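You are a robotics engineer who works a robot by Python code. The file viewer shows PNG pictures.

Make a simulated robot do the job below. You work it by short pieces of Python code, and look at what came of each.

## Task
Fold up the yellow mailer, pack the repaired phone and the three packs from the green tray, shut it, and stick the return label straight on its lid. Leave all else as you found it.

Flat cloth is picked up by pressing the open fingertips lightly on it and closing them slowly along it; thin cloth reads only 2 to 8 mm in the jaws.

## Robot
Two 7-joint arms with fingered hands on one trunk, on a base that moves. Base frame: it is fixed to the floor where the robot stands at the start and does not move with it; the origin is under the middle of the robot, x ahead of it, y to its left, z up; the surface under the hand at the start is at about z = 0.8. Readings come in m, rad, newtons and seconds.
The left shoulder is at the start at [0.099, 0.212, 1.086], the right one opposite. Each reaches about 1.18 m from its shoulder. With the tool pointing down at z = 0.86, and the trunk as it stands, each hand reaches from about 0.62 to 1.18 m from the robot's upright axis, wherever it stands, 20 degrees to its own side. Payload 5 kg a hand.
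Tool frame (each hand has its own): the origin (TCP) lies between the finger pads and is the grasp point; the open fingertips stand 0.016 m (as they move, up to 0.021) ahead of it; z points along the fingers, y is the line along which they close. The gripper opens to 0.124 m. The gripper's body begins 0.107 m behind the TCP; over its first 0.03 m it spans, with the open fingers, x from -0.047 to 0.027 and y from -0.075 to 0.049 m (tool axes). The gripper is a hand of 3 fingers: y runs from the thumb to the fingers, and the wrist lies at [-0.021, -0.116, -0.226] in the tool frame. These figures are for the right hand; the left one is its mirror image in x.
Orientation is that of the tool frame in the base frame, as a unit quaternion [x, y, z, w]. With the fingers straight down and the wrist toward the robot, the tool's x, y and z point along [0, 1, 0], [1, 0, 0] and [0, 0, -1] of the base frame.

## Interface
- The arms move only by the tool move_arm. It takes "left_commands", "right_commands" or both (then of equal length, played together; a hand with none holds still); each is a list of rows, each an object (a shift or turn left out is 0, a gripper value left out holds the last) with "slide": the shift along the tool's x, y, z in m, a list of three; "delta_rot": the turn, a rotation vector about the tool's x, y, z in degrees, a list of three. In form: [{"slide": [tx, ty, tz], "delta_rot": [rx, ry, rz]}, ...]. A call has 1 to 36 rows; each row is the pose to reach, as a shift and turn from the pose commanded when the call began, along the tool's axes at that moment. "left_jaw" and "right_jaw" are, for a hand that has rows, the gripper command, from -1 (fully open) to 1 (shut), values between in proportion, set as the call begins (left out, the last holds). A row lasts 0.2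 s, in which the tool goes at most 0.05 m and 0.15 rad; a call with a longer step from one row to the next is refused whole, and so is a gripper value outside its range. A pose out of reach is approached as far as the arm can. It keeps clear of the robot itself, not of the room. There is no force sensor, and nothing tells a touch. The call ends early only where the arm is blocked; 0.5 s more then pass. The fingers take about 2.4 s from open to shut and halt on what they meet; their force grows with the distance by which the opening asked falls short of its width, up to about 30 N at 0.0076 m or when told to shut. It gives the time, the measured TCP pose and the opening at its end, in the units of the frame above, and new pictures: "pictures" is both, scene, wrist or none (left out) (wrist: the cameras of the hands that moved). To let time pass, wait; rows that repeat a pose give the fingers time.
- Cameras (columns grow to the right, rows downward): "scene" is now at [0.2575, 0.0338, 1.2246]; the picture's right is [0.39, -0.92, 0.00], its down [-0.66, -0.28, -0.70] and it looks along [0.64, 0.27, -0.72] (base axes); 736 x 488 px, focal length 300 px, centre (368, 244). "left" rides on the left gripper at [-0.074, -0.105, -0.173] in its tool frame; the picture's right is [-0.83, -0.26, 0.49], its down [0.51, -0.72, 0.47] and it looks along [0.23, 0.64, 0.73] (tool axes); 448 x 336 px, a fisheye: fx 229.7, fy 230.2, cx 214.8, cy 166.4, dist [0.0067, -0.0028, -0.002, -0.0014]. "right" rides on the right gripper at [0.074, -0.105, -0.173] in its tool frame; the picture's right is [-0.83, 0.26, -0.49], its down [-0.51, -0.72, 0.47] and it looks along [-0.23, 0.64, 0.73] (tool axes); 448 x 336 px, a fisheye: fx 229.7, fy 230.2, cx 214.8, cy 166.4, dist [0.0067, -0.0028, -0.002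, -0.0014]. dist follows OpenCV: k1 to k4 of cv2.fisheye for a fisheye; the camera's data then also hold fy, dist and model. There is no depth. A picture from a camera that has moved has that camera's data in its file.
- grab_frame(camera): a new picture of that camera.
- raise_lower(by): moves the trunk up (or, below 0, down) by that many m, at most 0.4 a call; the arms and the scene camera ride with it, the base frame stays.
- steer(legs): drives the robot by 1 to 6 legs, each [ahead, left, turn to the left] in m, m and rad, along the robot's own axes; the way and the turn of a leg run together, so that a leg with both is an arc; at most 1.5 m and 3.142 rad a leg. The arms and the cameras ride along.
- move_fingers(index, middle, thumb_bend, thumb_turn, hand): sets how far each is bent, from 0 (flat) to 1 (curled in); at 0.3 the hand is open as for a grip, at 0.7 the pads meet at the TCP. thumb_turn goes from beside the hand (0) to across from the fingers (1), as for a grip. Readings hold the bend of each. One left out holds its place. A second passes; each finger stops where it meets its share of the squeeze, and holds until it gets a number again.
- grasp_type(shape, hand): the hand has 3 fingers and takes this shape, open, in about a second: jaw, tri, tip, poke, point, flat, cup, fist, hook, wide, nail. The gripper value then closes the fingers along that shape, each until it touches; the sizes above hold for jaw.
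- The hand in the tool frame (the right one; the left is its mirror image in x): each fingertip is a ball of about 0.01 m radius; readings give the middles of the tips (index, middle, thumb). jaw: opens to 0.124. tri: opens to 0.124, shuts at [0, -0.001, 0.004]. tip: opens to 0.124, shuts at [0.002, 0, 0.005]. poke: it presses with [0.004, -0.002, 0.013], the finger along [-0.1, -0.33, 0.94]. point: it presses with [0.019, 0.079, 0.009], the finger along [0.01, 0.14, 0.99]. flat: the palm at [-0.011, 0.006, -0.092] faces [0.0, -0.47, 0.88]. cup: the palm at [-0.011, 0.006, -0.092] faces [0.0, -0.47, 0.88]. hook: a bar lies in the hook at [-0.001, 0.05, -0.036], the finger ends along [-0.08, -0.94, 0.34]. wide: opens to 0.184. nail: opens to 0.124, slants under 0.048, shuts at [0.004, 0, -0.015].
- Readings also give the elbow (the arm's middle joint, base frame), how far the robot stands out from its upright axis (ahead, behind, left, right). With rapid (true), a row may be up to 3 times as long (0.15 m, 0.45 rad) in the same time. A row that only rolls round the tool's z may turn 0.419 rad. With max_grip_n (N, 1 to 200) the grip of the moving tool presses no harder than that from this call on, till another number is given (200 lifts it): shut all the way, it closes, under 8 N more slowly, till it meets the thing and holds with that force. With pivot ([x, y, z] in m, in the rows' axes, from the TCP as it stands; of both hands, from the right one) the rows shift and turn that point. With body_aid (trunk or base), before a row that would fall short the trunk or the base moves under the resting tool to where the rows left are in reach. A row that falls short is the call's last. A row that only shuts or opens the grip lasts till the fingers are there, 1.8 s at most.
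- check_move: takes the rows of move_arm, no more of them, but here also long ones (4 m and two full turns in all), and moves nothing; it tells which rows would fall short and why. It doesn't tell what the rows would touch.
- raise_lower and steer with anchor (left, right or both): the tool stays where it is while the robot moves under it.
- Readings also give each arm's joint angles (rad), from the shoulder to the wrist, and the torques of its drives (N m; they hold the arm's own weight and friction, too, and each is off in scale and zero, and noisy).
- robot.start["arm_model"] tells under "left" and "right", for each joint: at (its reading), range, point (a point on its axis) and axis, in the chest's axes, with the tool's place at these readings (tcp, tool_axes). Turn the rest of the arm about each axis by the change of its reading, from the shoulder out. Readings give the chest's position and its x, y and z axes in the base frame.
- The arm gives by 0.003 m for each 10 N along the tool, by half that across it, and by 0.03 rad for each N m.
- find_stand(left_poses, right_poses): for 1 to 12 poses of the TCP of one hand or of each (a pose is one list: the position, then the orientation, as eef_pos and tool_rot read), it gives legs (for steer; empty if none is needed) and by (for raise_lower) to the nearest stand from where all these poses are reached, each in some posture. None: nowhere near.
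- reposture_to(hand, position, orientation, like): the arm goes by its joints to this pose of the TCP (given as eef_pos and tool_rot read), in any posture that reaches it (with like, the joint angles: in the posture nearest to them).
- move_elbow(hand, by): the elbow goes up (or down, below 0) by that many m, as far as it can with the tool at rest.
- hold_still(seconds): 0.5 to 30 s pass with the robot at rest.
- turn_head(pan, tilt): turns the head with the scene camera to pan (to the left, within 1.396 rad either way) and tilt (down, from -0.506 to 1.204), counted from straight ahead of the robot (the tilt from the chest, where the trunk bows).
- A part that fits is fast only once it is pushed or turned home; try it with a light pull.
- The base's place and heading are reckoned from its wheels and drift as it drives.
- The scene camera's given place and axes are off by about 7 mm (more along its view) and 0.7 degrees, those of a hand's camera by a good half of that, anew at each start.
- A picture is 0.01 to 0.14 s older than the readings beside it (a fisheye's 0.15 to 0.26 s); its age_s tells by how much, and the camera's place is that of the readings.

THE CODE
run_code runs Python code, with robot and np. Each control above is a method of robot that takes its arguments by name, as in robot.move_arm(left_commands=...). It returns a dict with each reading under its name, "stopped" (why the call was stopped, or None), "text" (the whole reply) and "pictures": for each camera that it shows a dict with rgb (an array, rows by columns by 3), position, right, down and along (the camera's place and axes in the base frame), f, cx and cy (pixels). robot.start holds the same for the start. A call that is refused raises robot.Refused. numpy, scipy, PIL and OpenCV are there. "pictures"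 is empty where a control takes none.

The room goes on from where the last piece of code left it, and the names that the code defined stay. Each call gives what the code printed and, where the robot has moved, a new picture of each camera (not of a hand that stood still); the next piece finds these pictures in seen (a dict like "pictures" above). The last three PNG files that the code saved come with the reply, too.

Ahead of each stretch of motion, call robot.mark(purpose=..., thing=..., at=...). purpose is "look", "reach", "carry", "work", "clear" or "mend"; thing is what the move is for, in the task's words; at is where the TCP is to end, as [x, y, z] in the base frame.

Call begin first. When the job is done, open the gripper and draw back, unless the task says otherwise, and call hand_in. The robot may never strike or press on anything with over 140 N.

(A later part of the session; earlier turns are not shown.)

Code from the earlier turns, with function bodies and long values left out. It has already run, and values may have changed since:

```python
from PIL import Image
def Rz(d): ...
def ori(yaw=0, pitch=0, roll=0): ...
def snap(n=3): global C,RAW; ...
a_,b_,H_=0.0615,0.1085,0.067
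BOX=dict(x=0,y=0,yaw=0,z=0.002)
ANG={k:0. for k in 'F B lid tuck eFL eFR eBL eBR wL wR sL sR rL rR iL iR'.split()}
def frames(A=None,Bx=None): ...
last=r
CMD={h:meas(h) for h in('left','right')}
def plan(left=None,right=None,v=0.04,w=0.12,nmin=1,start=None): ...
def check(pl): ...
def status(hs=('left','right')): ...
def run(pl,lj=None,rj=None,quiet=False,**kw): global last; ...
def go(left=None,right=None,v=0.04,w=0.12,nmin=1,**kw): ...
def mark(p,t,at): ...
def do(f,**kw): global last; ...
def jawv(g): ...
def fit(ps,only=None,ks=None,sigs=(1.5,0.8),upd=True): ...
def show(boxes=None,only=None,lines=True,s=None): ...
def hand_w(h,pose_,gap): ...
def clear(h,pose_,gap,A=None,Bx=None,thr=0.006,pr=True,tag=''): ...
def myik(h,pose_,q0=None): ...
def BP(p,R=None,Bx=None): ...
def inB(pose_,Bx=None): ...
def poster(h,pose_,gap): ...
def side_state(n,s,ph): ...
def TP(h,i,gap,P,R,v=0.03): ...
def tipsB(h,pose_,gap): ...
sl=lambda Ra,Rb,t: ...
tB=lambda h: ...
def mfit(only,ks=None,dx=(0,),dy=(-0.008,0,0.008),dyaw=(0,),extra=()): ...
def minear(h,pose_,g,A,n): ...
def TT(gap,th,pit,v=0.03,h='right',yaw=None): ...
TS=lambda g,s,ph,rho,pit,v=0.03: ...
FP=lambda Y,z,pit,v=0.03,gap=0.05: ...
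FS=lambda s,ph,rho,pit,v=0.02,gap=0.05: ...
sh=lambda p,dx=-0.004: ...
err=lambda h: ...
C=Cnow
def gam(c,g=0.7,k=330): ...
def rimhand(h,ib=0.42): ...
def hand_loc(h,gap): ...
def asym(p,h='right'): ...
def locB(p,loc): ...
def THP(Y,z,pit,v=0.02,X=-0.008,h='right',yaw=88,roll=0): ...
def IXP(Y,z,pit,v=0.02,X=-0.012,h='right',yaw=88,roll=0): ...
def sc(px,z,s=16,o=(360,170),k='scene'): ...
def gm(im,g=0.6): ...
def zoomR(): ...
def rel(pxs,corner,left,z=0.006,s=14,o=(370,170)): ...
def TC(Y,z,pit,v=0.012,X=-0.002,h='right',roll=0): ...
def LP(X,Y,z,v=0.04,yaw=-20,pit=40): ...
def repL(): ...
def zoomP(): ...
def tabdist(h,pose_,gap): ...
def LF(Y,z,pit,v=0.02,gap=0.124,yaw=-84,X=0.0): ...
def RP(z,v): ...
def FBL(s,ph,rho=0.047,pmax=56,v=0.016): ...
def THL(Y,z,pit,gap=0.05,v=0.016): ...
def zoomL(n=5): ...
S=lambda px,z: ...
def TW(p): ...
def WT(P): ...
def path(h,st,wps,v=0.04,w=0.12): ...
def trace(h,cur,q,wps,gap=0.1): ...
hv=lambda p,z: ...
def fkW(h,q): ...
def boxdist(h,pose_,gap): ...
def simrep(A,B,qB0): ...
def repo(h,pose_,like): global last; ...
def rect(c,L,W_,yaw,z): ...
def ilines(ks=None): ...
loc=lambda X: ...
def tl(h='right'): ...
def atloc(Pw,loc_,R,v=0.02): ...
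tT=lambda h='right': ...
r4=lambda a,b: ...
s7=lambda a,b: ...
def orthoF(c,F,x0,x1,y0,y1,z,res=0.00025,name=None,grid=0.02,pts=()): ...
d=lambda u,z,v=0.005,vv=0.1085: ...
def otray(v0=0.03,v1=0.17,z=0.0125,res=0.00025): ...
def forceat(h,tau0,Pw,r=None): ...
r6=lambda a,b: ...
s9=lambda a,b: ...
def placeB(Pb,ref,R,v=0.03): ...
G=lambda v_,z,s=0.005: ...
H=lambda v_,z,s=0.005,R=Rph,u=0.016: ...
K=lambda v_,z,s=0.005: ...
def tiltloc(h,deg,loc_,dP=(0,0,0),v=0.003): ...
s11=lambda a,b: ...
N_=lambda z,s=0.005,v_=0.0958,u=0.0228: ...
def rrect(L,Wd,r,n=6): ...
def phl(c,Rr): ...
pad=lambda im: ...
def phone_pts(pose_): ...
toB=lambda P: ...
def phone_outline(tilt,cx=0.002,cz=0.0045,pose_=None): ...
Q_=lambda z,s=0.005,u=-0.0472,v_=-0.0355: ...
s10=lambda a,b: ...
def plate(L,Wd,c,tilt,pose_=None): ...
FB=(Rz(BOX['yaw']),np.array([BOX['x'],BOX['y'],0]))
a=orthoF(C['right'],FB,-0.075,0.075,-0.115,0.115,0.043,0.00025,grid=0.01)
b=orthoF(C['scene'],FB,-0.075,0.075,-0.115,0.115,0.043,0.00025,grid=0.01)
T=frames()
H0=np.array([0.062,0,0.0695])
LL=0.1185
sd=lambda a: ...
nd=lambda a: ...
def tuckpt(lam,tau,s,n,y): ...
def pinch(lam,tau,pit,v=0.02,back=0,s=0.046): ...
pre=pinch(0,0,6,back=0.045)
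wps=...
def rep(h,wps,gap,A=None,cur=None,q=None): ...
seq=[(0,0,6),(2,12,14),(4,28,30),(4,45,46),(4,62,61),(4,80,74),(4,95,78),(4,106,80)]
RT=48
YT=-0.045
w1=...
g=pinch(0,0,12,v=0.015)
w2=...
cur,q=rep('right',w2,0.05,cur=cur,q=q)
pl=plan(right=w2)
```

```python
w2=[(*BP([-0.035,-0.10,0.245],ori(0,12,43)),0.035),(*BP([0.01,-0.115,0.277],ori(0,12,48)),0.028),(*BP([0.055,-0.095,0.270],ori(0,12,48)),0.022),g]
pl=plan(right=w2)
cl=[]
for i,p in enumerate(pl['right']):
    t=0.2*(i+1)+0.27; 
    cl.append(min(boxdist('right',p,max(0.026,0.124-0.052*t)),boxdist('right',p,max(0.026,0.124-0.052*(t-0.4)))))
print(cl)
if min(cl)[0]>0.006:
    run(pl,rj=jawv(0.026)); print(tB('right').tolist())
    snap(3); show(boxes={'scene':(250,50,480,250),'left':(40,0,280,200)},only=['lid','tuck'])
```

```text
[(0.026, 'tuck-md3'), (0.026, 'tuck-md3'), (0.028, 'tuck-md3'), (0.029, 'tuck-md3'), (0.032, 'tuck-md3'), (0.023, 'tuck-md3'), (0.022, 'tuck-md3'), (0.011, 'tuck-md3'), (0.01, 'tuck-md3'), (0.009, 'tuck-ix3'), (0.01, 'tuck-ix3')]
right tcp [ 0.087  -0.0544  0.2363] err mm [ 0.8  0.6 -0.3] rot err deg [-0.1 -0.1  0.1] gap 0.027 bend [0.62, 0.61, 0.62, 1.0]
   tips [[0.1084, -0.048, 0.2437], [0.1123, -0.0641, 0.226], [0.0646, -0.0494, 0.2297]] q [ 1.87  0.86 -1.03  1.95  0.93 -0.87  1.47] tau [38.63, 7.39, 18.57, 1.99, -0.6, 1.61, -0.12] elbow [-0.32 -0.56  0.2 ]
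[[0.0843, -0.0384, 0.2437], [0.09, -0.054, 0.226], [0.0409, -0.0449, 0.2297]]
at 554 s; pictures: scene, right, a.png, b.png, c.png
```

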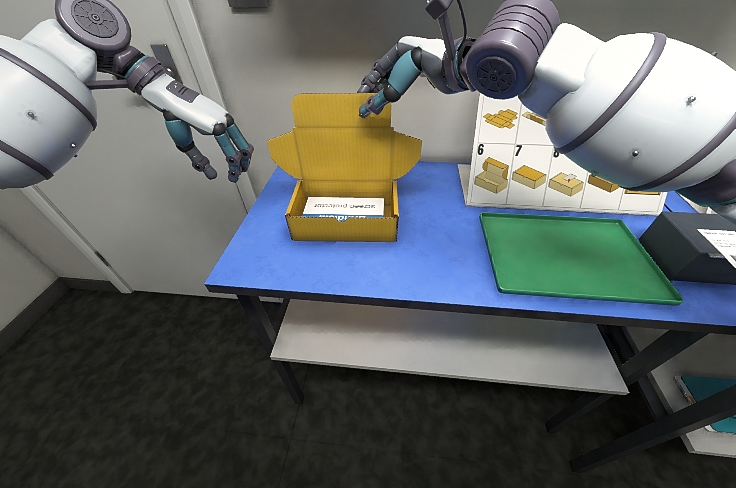

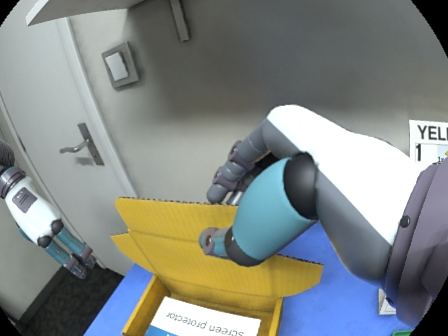

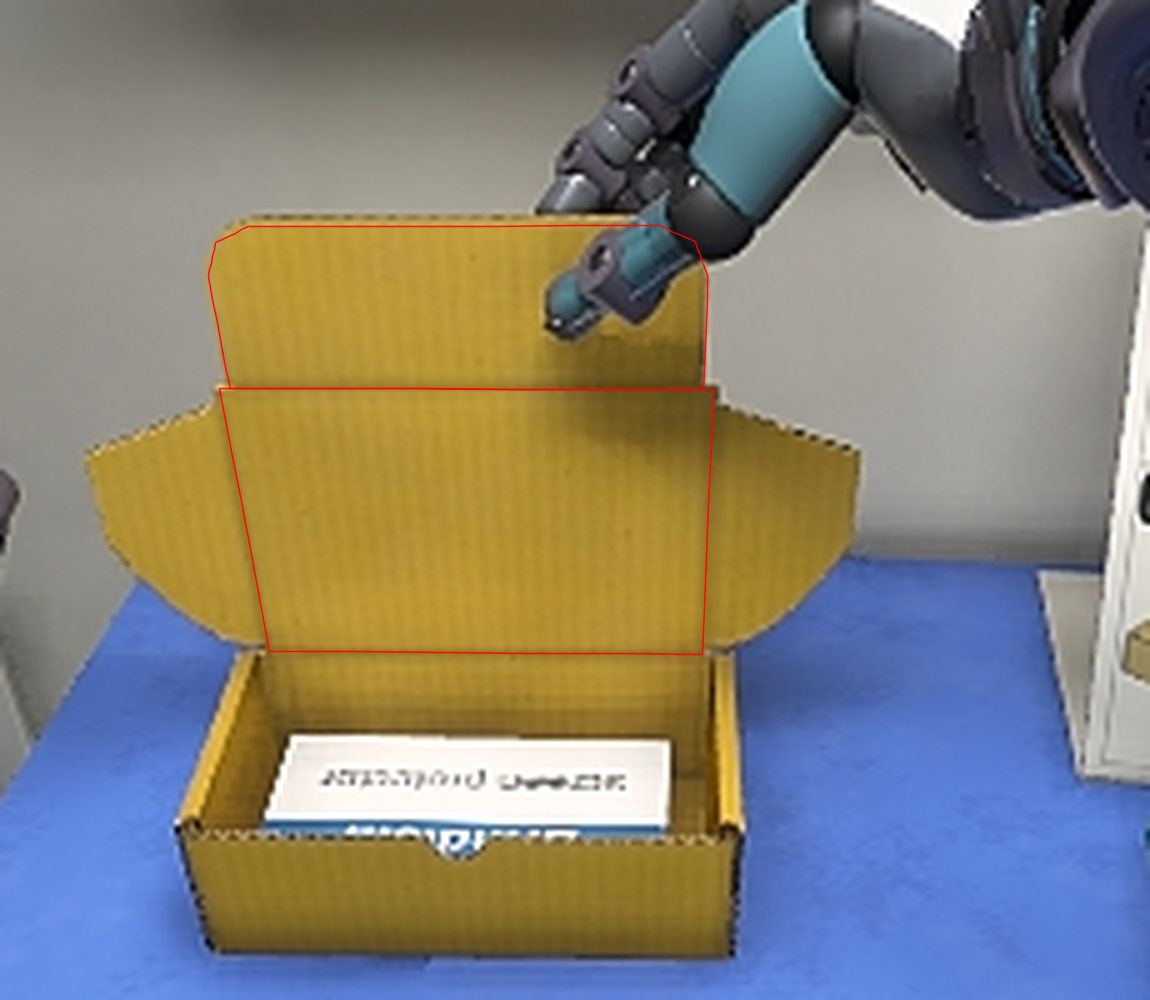

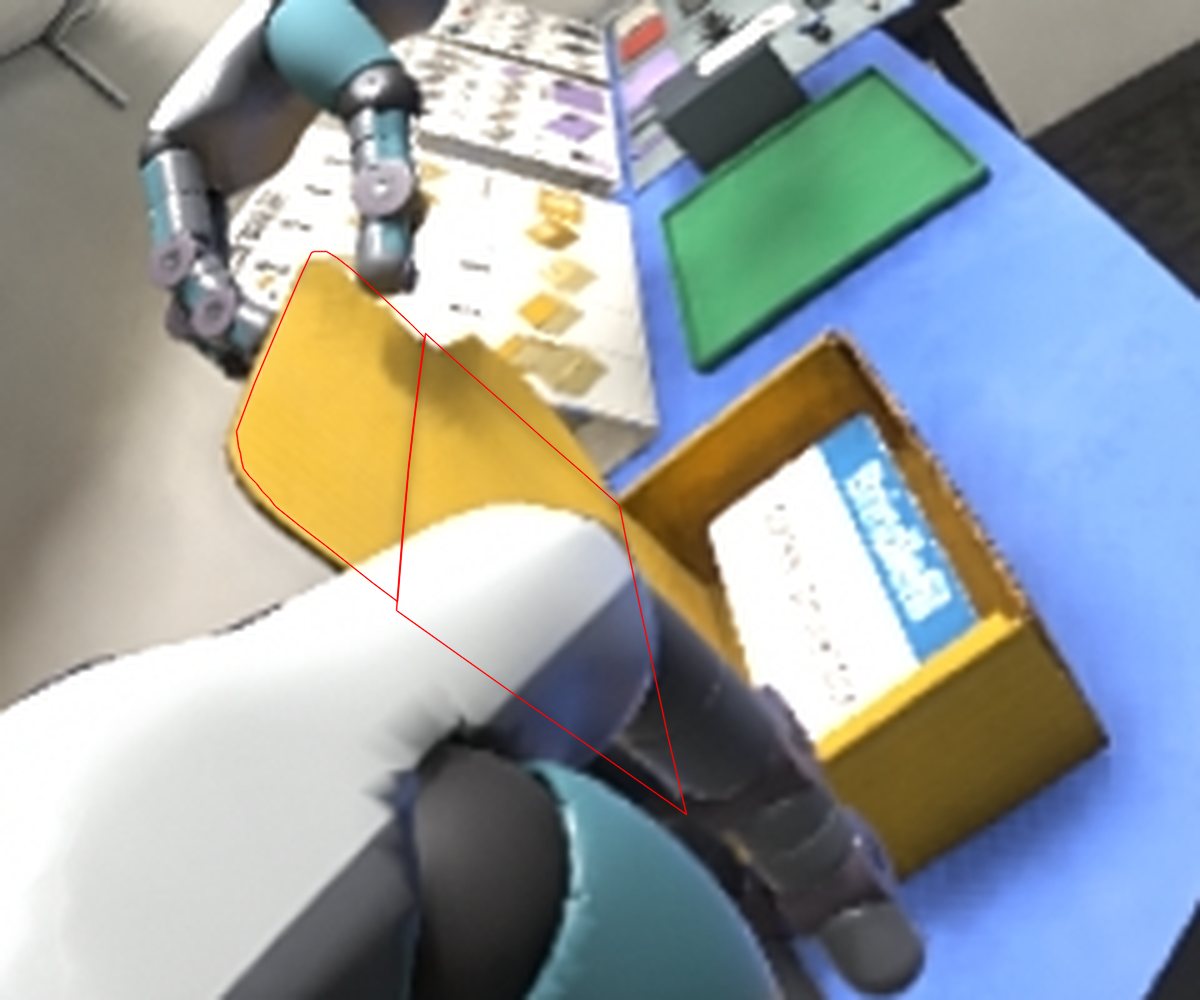

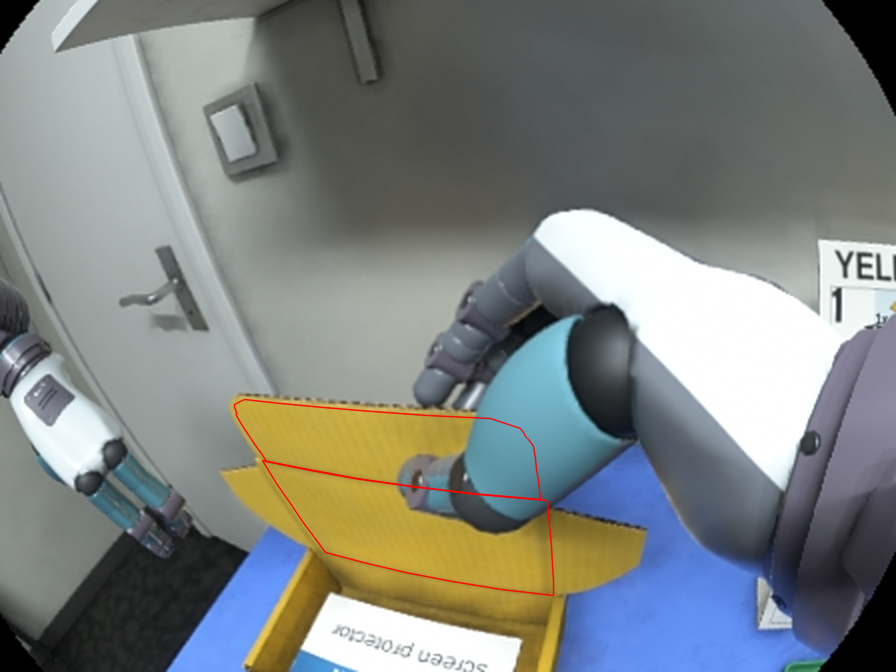

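```python
mark('work','tuck flap of the mailer',pinch(4,106,60)[0])
go(right=[CMD['right']],rj=1,max_grip_n=15,quiet=True); print(last['right_finger_gap'],tB('right').tolist())
seq=[(2,12,18),(3,26,29),(4,40,41),(4,54,52),(4,66,60)]
pl=plan(right=[pinch(*s,v=0.01) for s in seq],w=0.075); print(len(pl['right']))
tau0=last['right_joint torques']
run(pl); print(tB('right').tolist())
ANG['lid']=4; ANG['tuck']=66
snap(3); show(boxes={'scene':(250,50,480,250),'left':(40,0,280,200)},only=['lid','tuck','F'])
```

```text
0.0013 [[0.0715, -0.039, 0.2405], [0.0735, -0.0568, 0.2245], [0.0546, -0.045, 0.2329]]
12
right tcp [ 0.0295 -0.0502  0.2152] err mm [-2.8 -1.5  9. ] rot err deg [ 0.2 -0.5  0.2] gap 0.001 bend [0.65, 0.7, 0.72, 1.0]
   tips [[0.0358, -0.0416, 0.228], [0.0467, -0.0595, 0.2161], [0.0262, -0.0463, 0.2127]] q [ 1.31  0.82 -0.75  2.16 -0.32 -0.46  1.68] tau [21.25, 14.13, 8.36, 1.11, 0.51, -0.97, -0.54] elbow [-0.41 -0.55  0.04]
[[0.0113, -0.0405, 0.228], [0.0243, -0.057, 0.2161], [0.0023, -0.0462, 0.2127]]
at 559 s; pictures: scene, right, a.png, b.png, c.png
```

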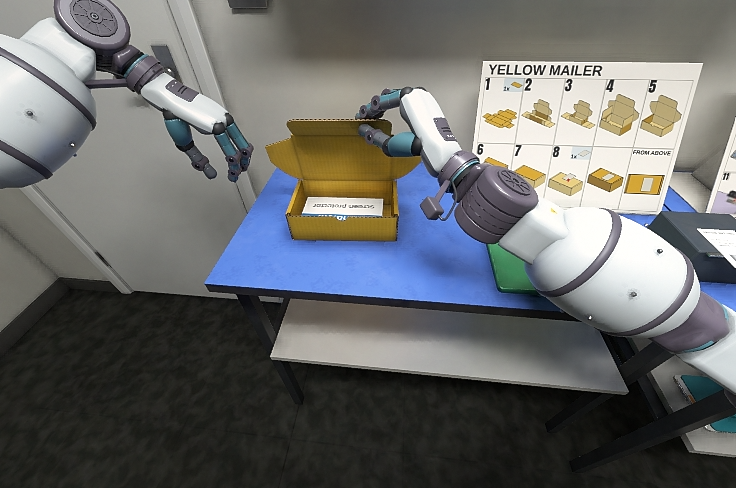

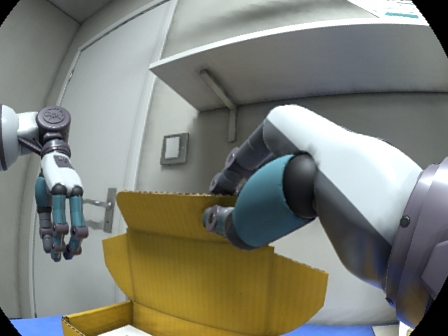

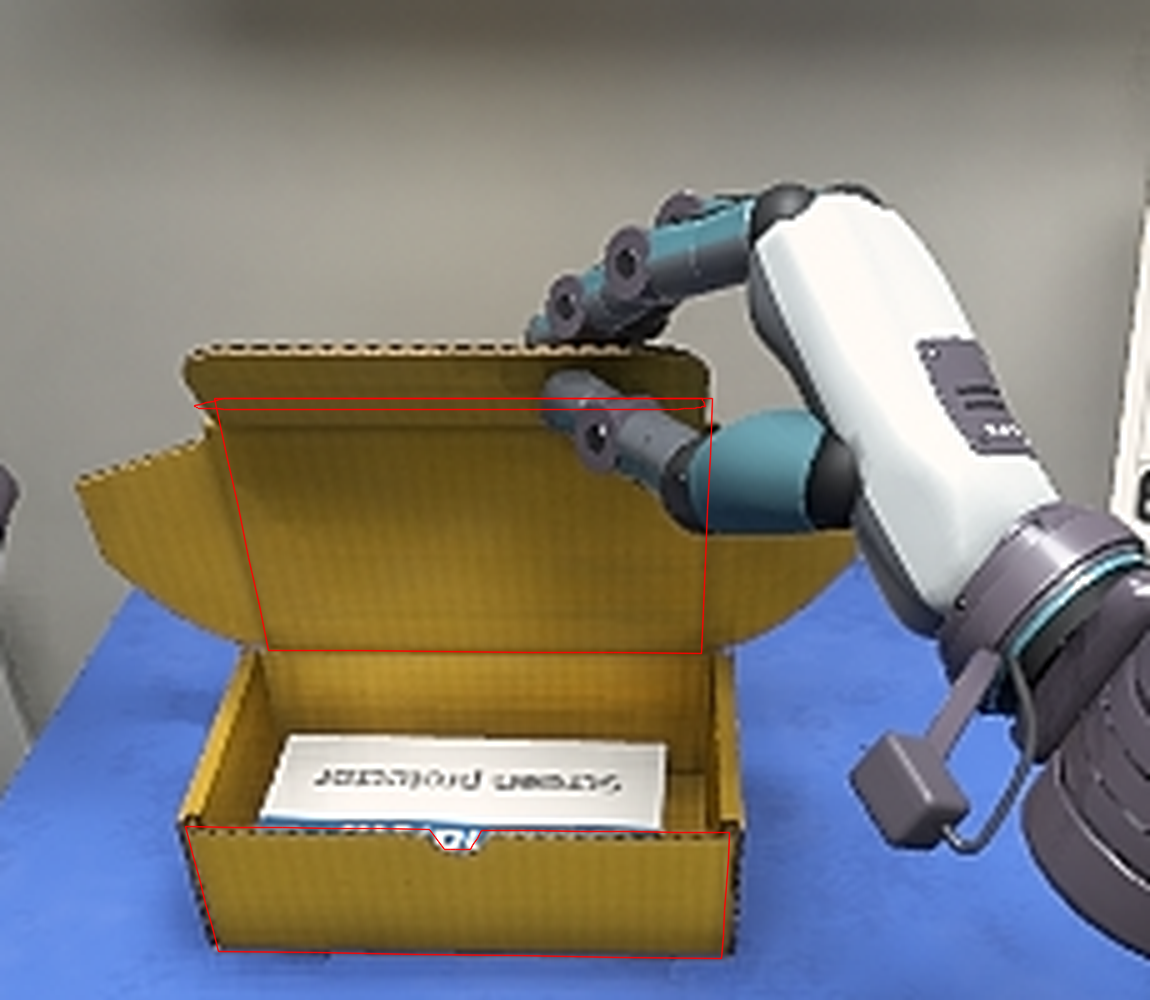

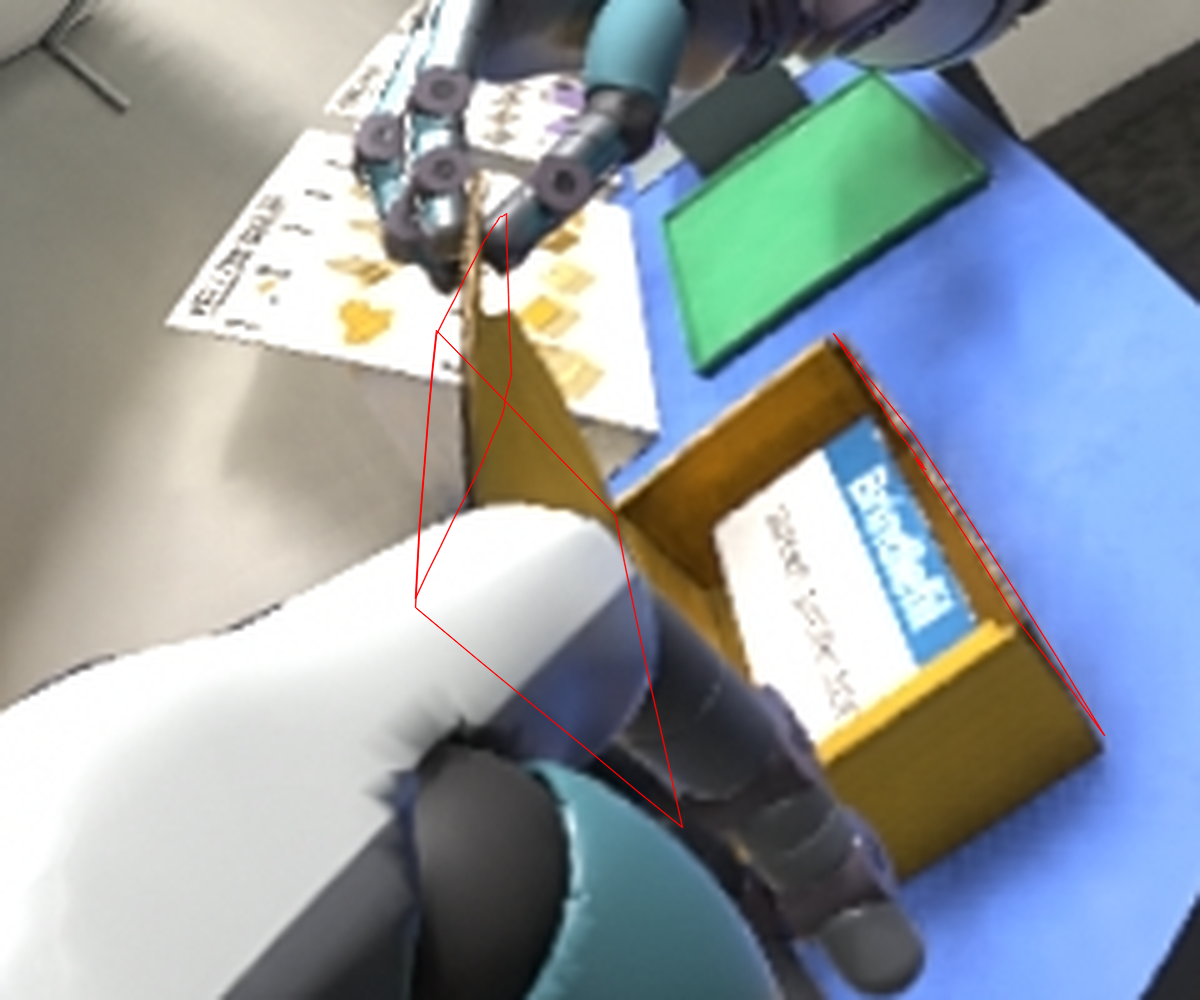

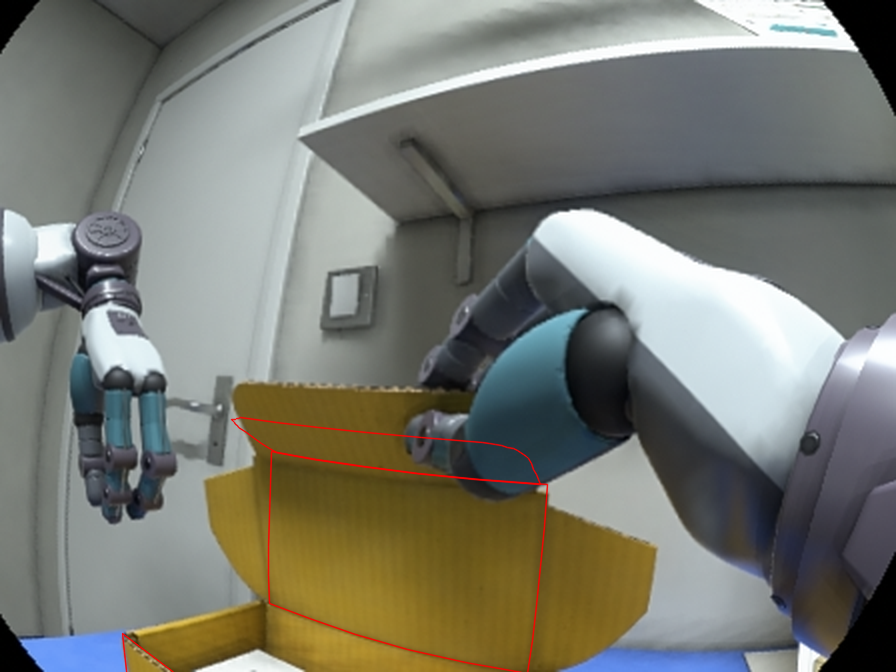

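```python
ANG['lid']=13; ANG['tuck']=38
print(mfit(['F','B','lid','tuck','wL','wR','sL','sR','rL','rR'],None,dy=(0,),dyaw=(0,),extra=['lid','tuck']))
do('hold_still',seconds=0.5); status(['right']); print(tl().tolist())
snap(3); show(boxes={'scene':(250,80,440,260),'left':(60,20,280,200),'right':(50,150,350,336)},only=['lid','tuck','F','wL','wR'])
```

```text
[(1072.7, {'x': 0.0301, 'y': -0.0, 'yaw': -5.9288, 'lid': 12.1036, 'tuck': 32.5792})]
right tcp [ 0.0296 -0.0497  0.2147] err mm [-2.7 -1.   8.5] rot err deg [ 0.2 -0.5  0.2] gap 0.0031 bend [0.67, 0.7, 0.72, 1.0]
   tips [[0.0359, -0.0411, 0.2275], [0.0449, -0.0587, 0.2157], [0.026, -0.0459, 0.2118]] q [ 1.3   0.82 -0.75  2.16 -0.32 -0.46  1.68] tau [22.8, 14.94, 8.1, 1.59, 0.37, -1.0, -0.61] elbow [-0.41 -0.55  0.03]
[[0.0075, 0.0137, 0.0058], [-0.0149, 0.0089, 0.0038], [0.0038, -0.0045, 0.0012]]
at 559 s; pictures: scene, a.png, b.png, c.png
```

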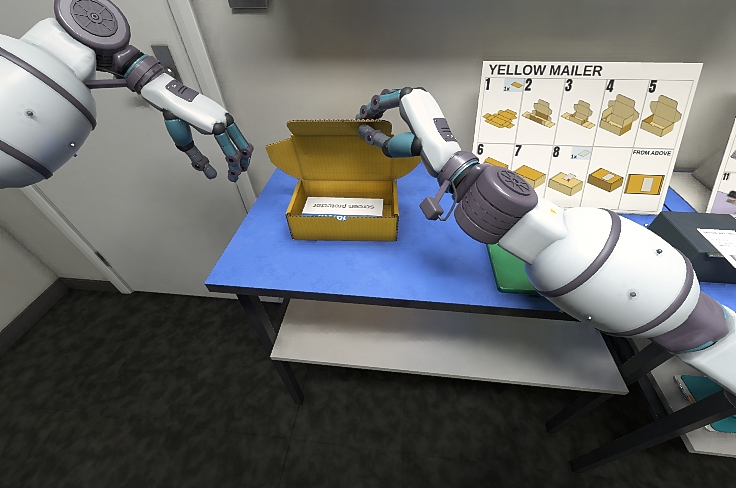

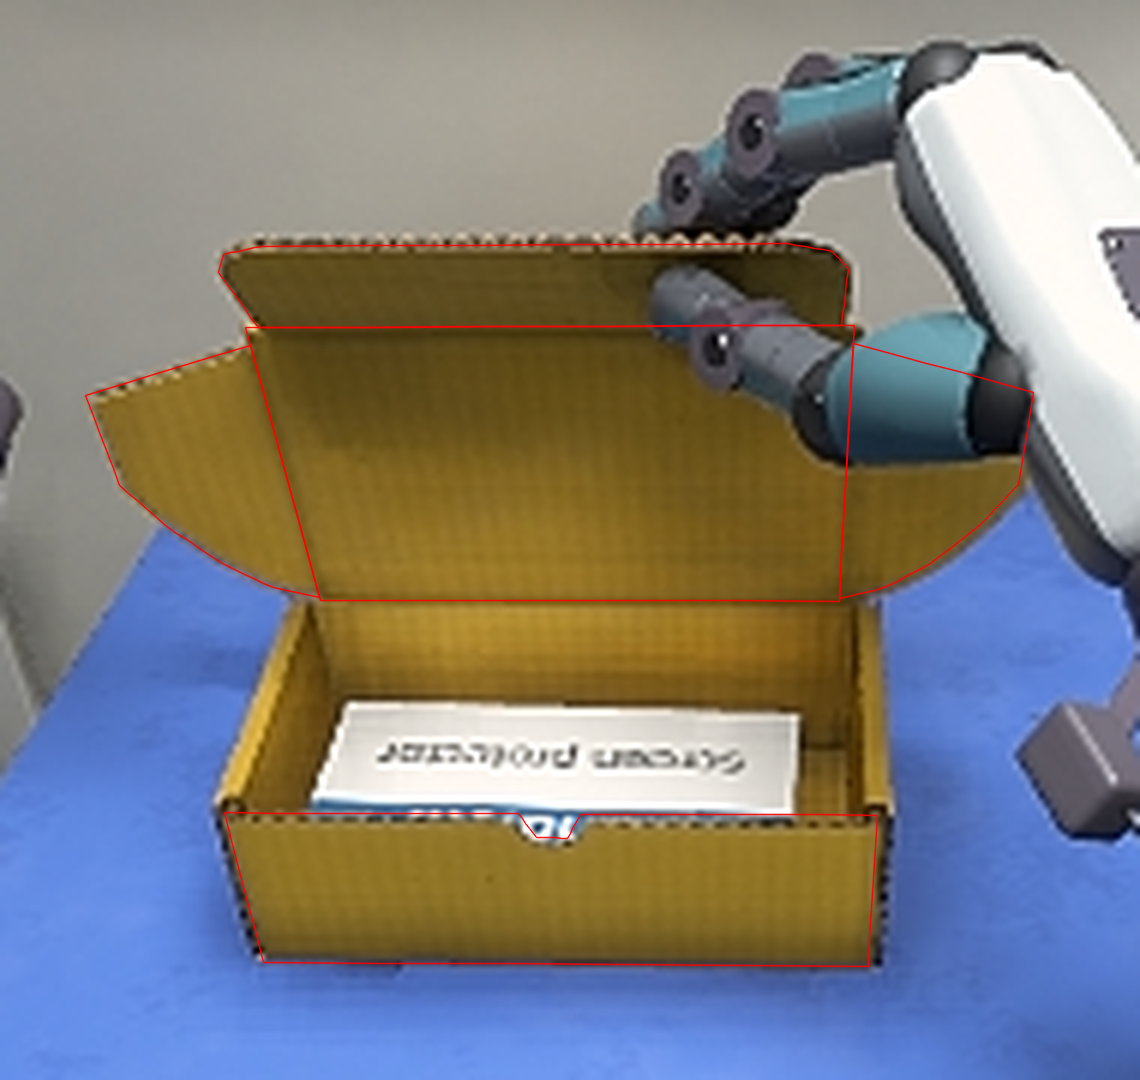

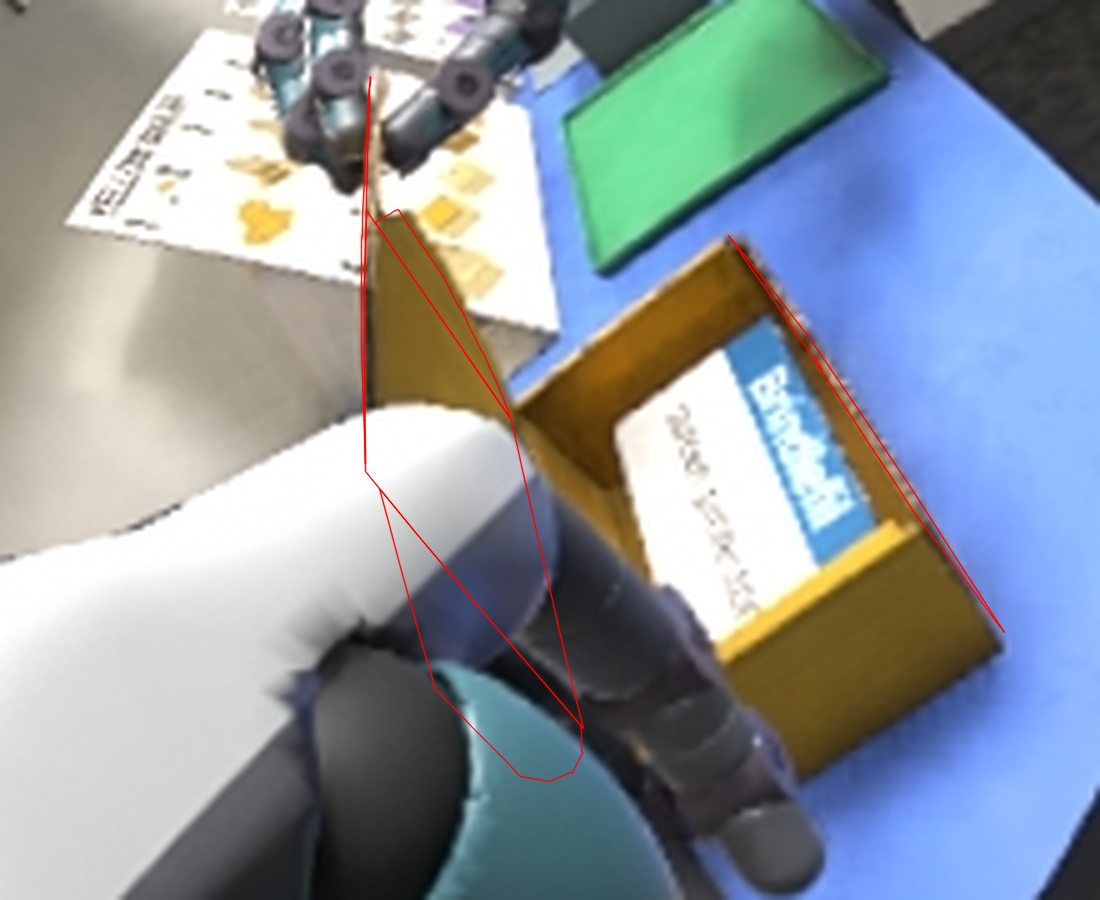

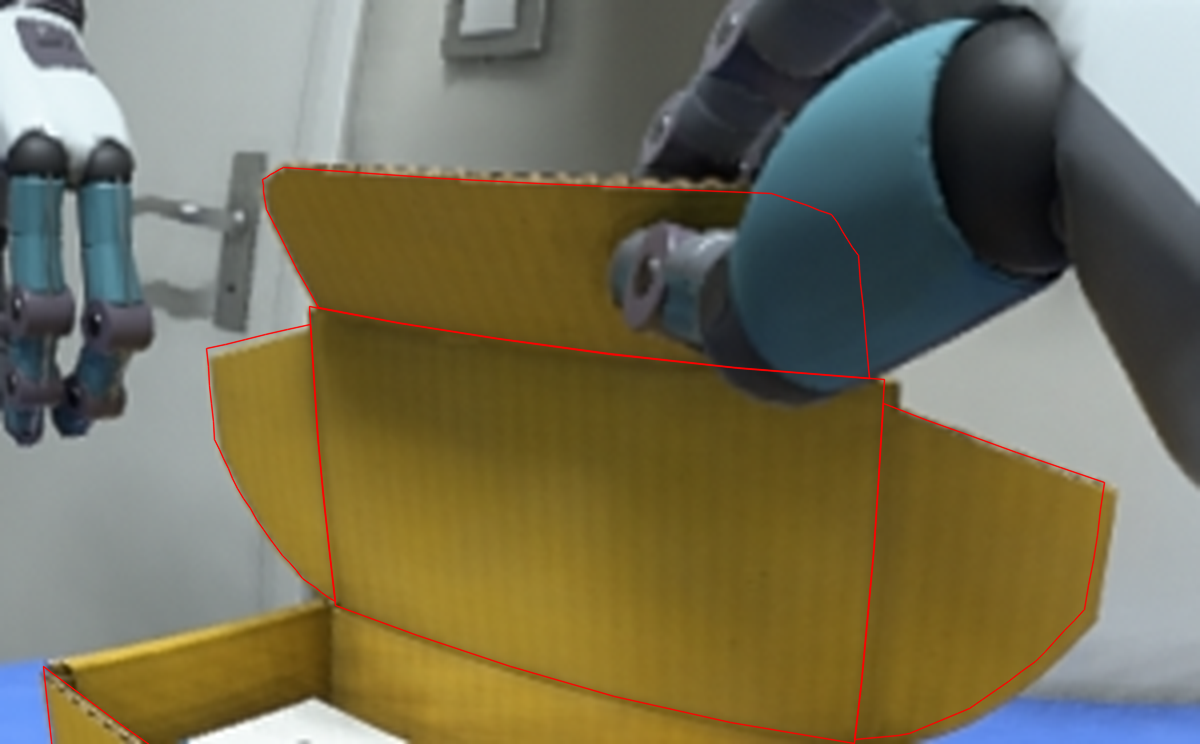

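```python
seq=[(2,78,60),(2,88,60)]
wp=[pinch(*s,v=0.005) for s in seq]; print([inB(p[:2])[0].round(3) for p in wp])
go(right=wp); print(tB('right').tolist(),tl().tolist())
snap(3); ANG['lid']=8; ANG['tuck']=70
print(fit(['lid','tuck'],['lid','tuck','wL','wR'],None,sigs=(3,1.5,0.8)),fit(['x','y','yaw','lid','tuck'],['F','lid','tuck','wL','wR','sL','sR','rL','rR']))
show(boxes={'scene':(250,80,440,260),'left':(60,20,280,200),'right':(50,150,350,336)},only=['lid','tuck','F','wL','wR'])
```

```text
[array([ 0.011, -0.048,  0.199]), array([ 0.01 , -0.048,  0.191])]
right tcp [ 0.0323 -0.0484  0.2   ] err mm [-2.3  0.3  9.2] rot err deg [-0.  -1.1 -0.1] gap 0.0029 bend [0.7, 0.67, 0.69, 1.0]
   tips [[0.0351, -0.0398, 0.2109], [0.0524, -0.0568, 0.2045], [0.0289, -0.0451, 0.1934]] q [ 1.26  0.8  -0.73  2.14 -0.36 -0.42  1.68] tau [21.85, 13.45, 8.06, 3.11, 0.85, -0.41, -0.21] elbow [-0.41 -0.54  0.02]
[[0.0091, -0.039, 0.2109], [0.028, -0.0542, 0.2045], [0.0035, -0.045, 0.1934]] [[0.0087, 0.0104, 0.0042], [-0.0161, 0.014, 0.0061], [0.002, -0.0076, 0.0021]]
{'lid': 6.6373, 'tuck': 67.5629} {'x': 0.029, 'y': -0.0005, 'yaw': -6.5121, 'lid': 5.7622, 'tuck': 68.2668}
at 560 s; pictures: scene, right, a.png, b.png, c.png
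```

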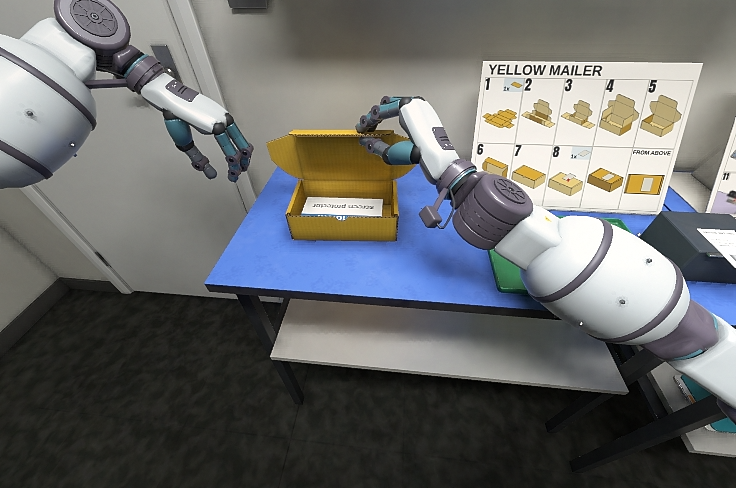

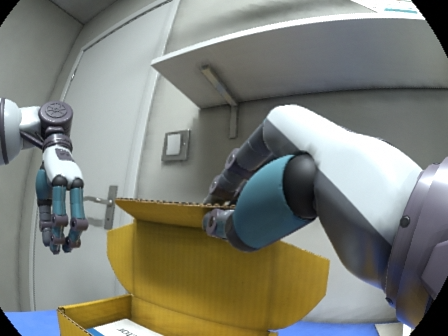

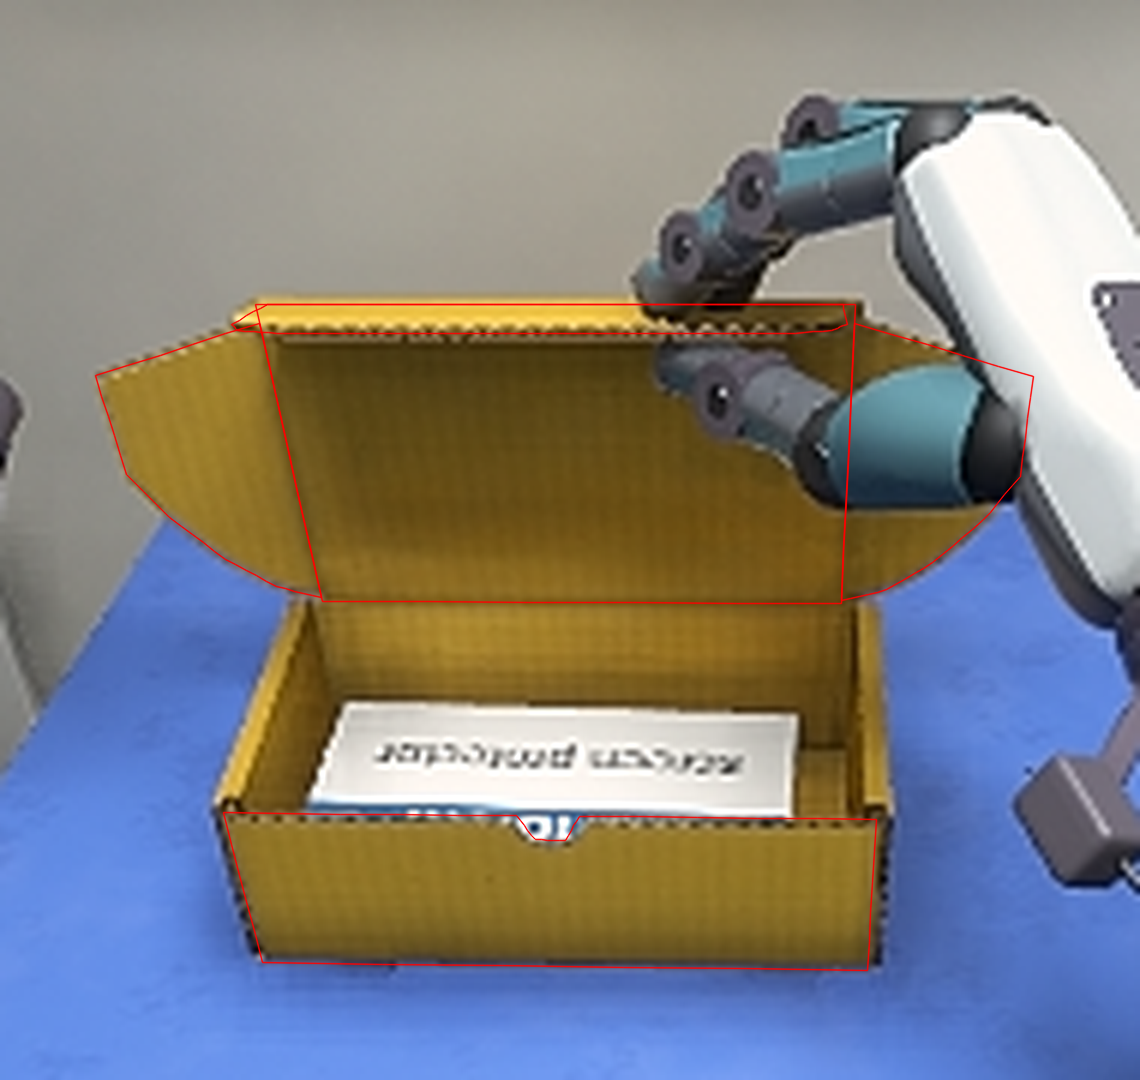

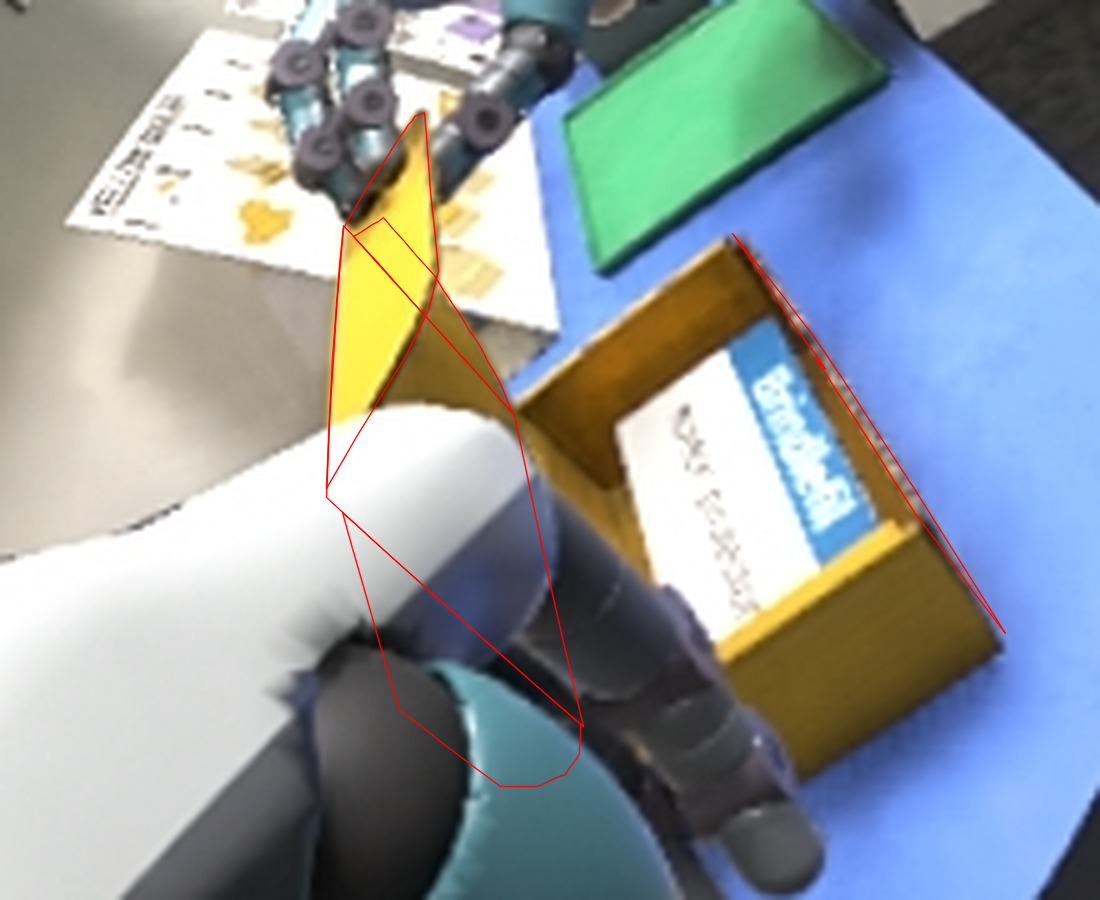

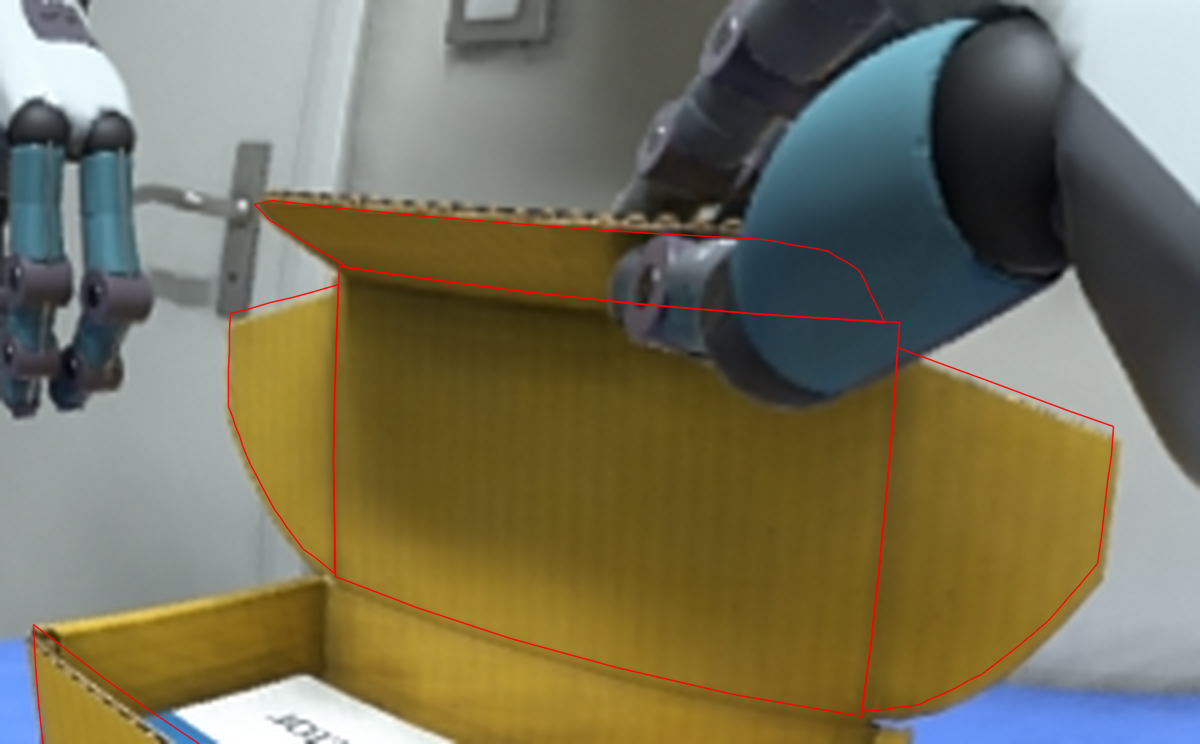

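```python
def rel(h,d,R_=None,v=0.005):
    p=inB(CMD[h]); return (*BP(p[0]+d,p[1] if R_ is None else R_),v)
go(right=[rel('right',[-0.001,0,-0.010]),rel('right',[-0.001,0,-0.020],ori(0,63,RT))]); print(tB('right').tolist(),tl().tolist())
snap(3); ANG['lid']=6; ANG['tuck']=92
print(fit(['lid','tuck'],['lid','tuck','wL','wR'],None,sigs=(3,1.5,0.8)),fit(['x','y','yaw','lid','tuck'],['F','lid','tuck','wL','wR','sL','sR','rL','rR']))
show(boxes={'scene':(250,80,440,260),'left':(60,20,280,200),'right':(50,150,350,336)},only=['lid','tuck','F','wL','wR'])
```

```text
right tcp [ 0.0287 -0.05    0.1858] err mm [-5.  -1.4 15. ] rot err deg [ 0.  -2.2 -0.2] gap 0.0022 bend [0.7, 0.62, 0.71, 1.0]
   tips [[0.0311, -0.0417, 0.195], [0.0512, -0.0565, 0.1969], [0.0278, -0.0479, 0.1771]] q [ 1.16  0.74 -0.64  2.12 -0.49 -0.35  1.68] tau [10.49, 11.86, 0.53, -2.99, 1.64, -1.01, -0.34] elbow [-0.44 -0.52 -0.02]
[[0.0068, -0.0407, 0.195], [0.0284, -0.0531, 0.1969], [0.0041, -0.0472, 0.1771]] [[0.0076, 0.0089, 0.0047], [-0.0146, 0.0198, 0.0081], [-0.0006, -0.0084, 0.0032]]
{'lid': 6.7604, 'tuck': 84.9026} {'x': 0.0299, 'y': -0.0001, 'yaw': -6.7358, 'lid': 6.6747, 'tuck': 85.6674}
at 562 s; pictures: scene, right, a.png, b.png, c.png
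```

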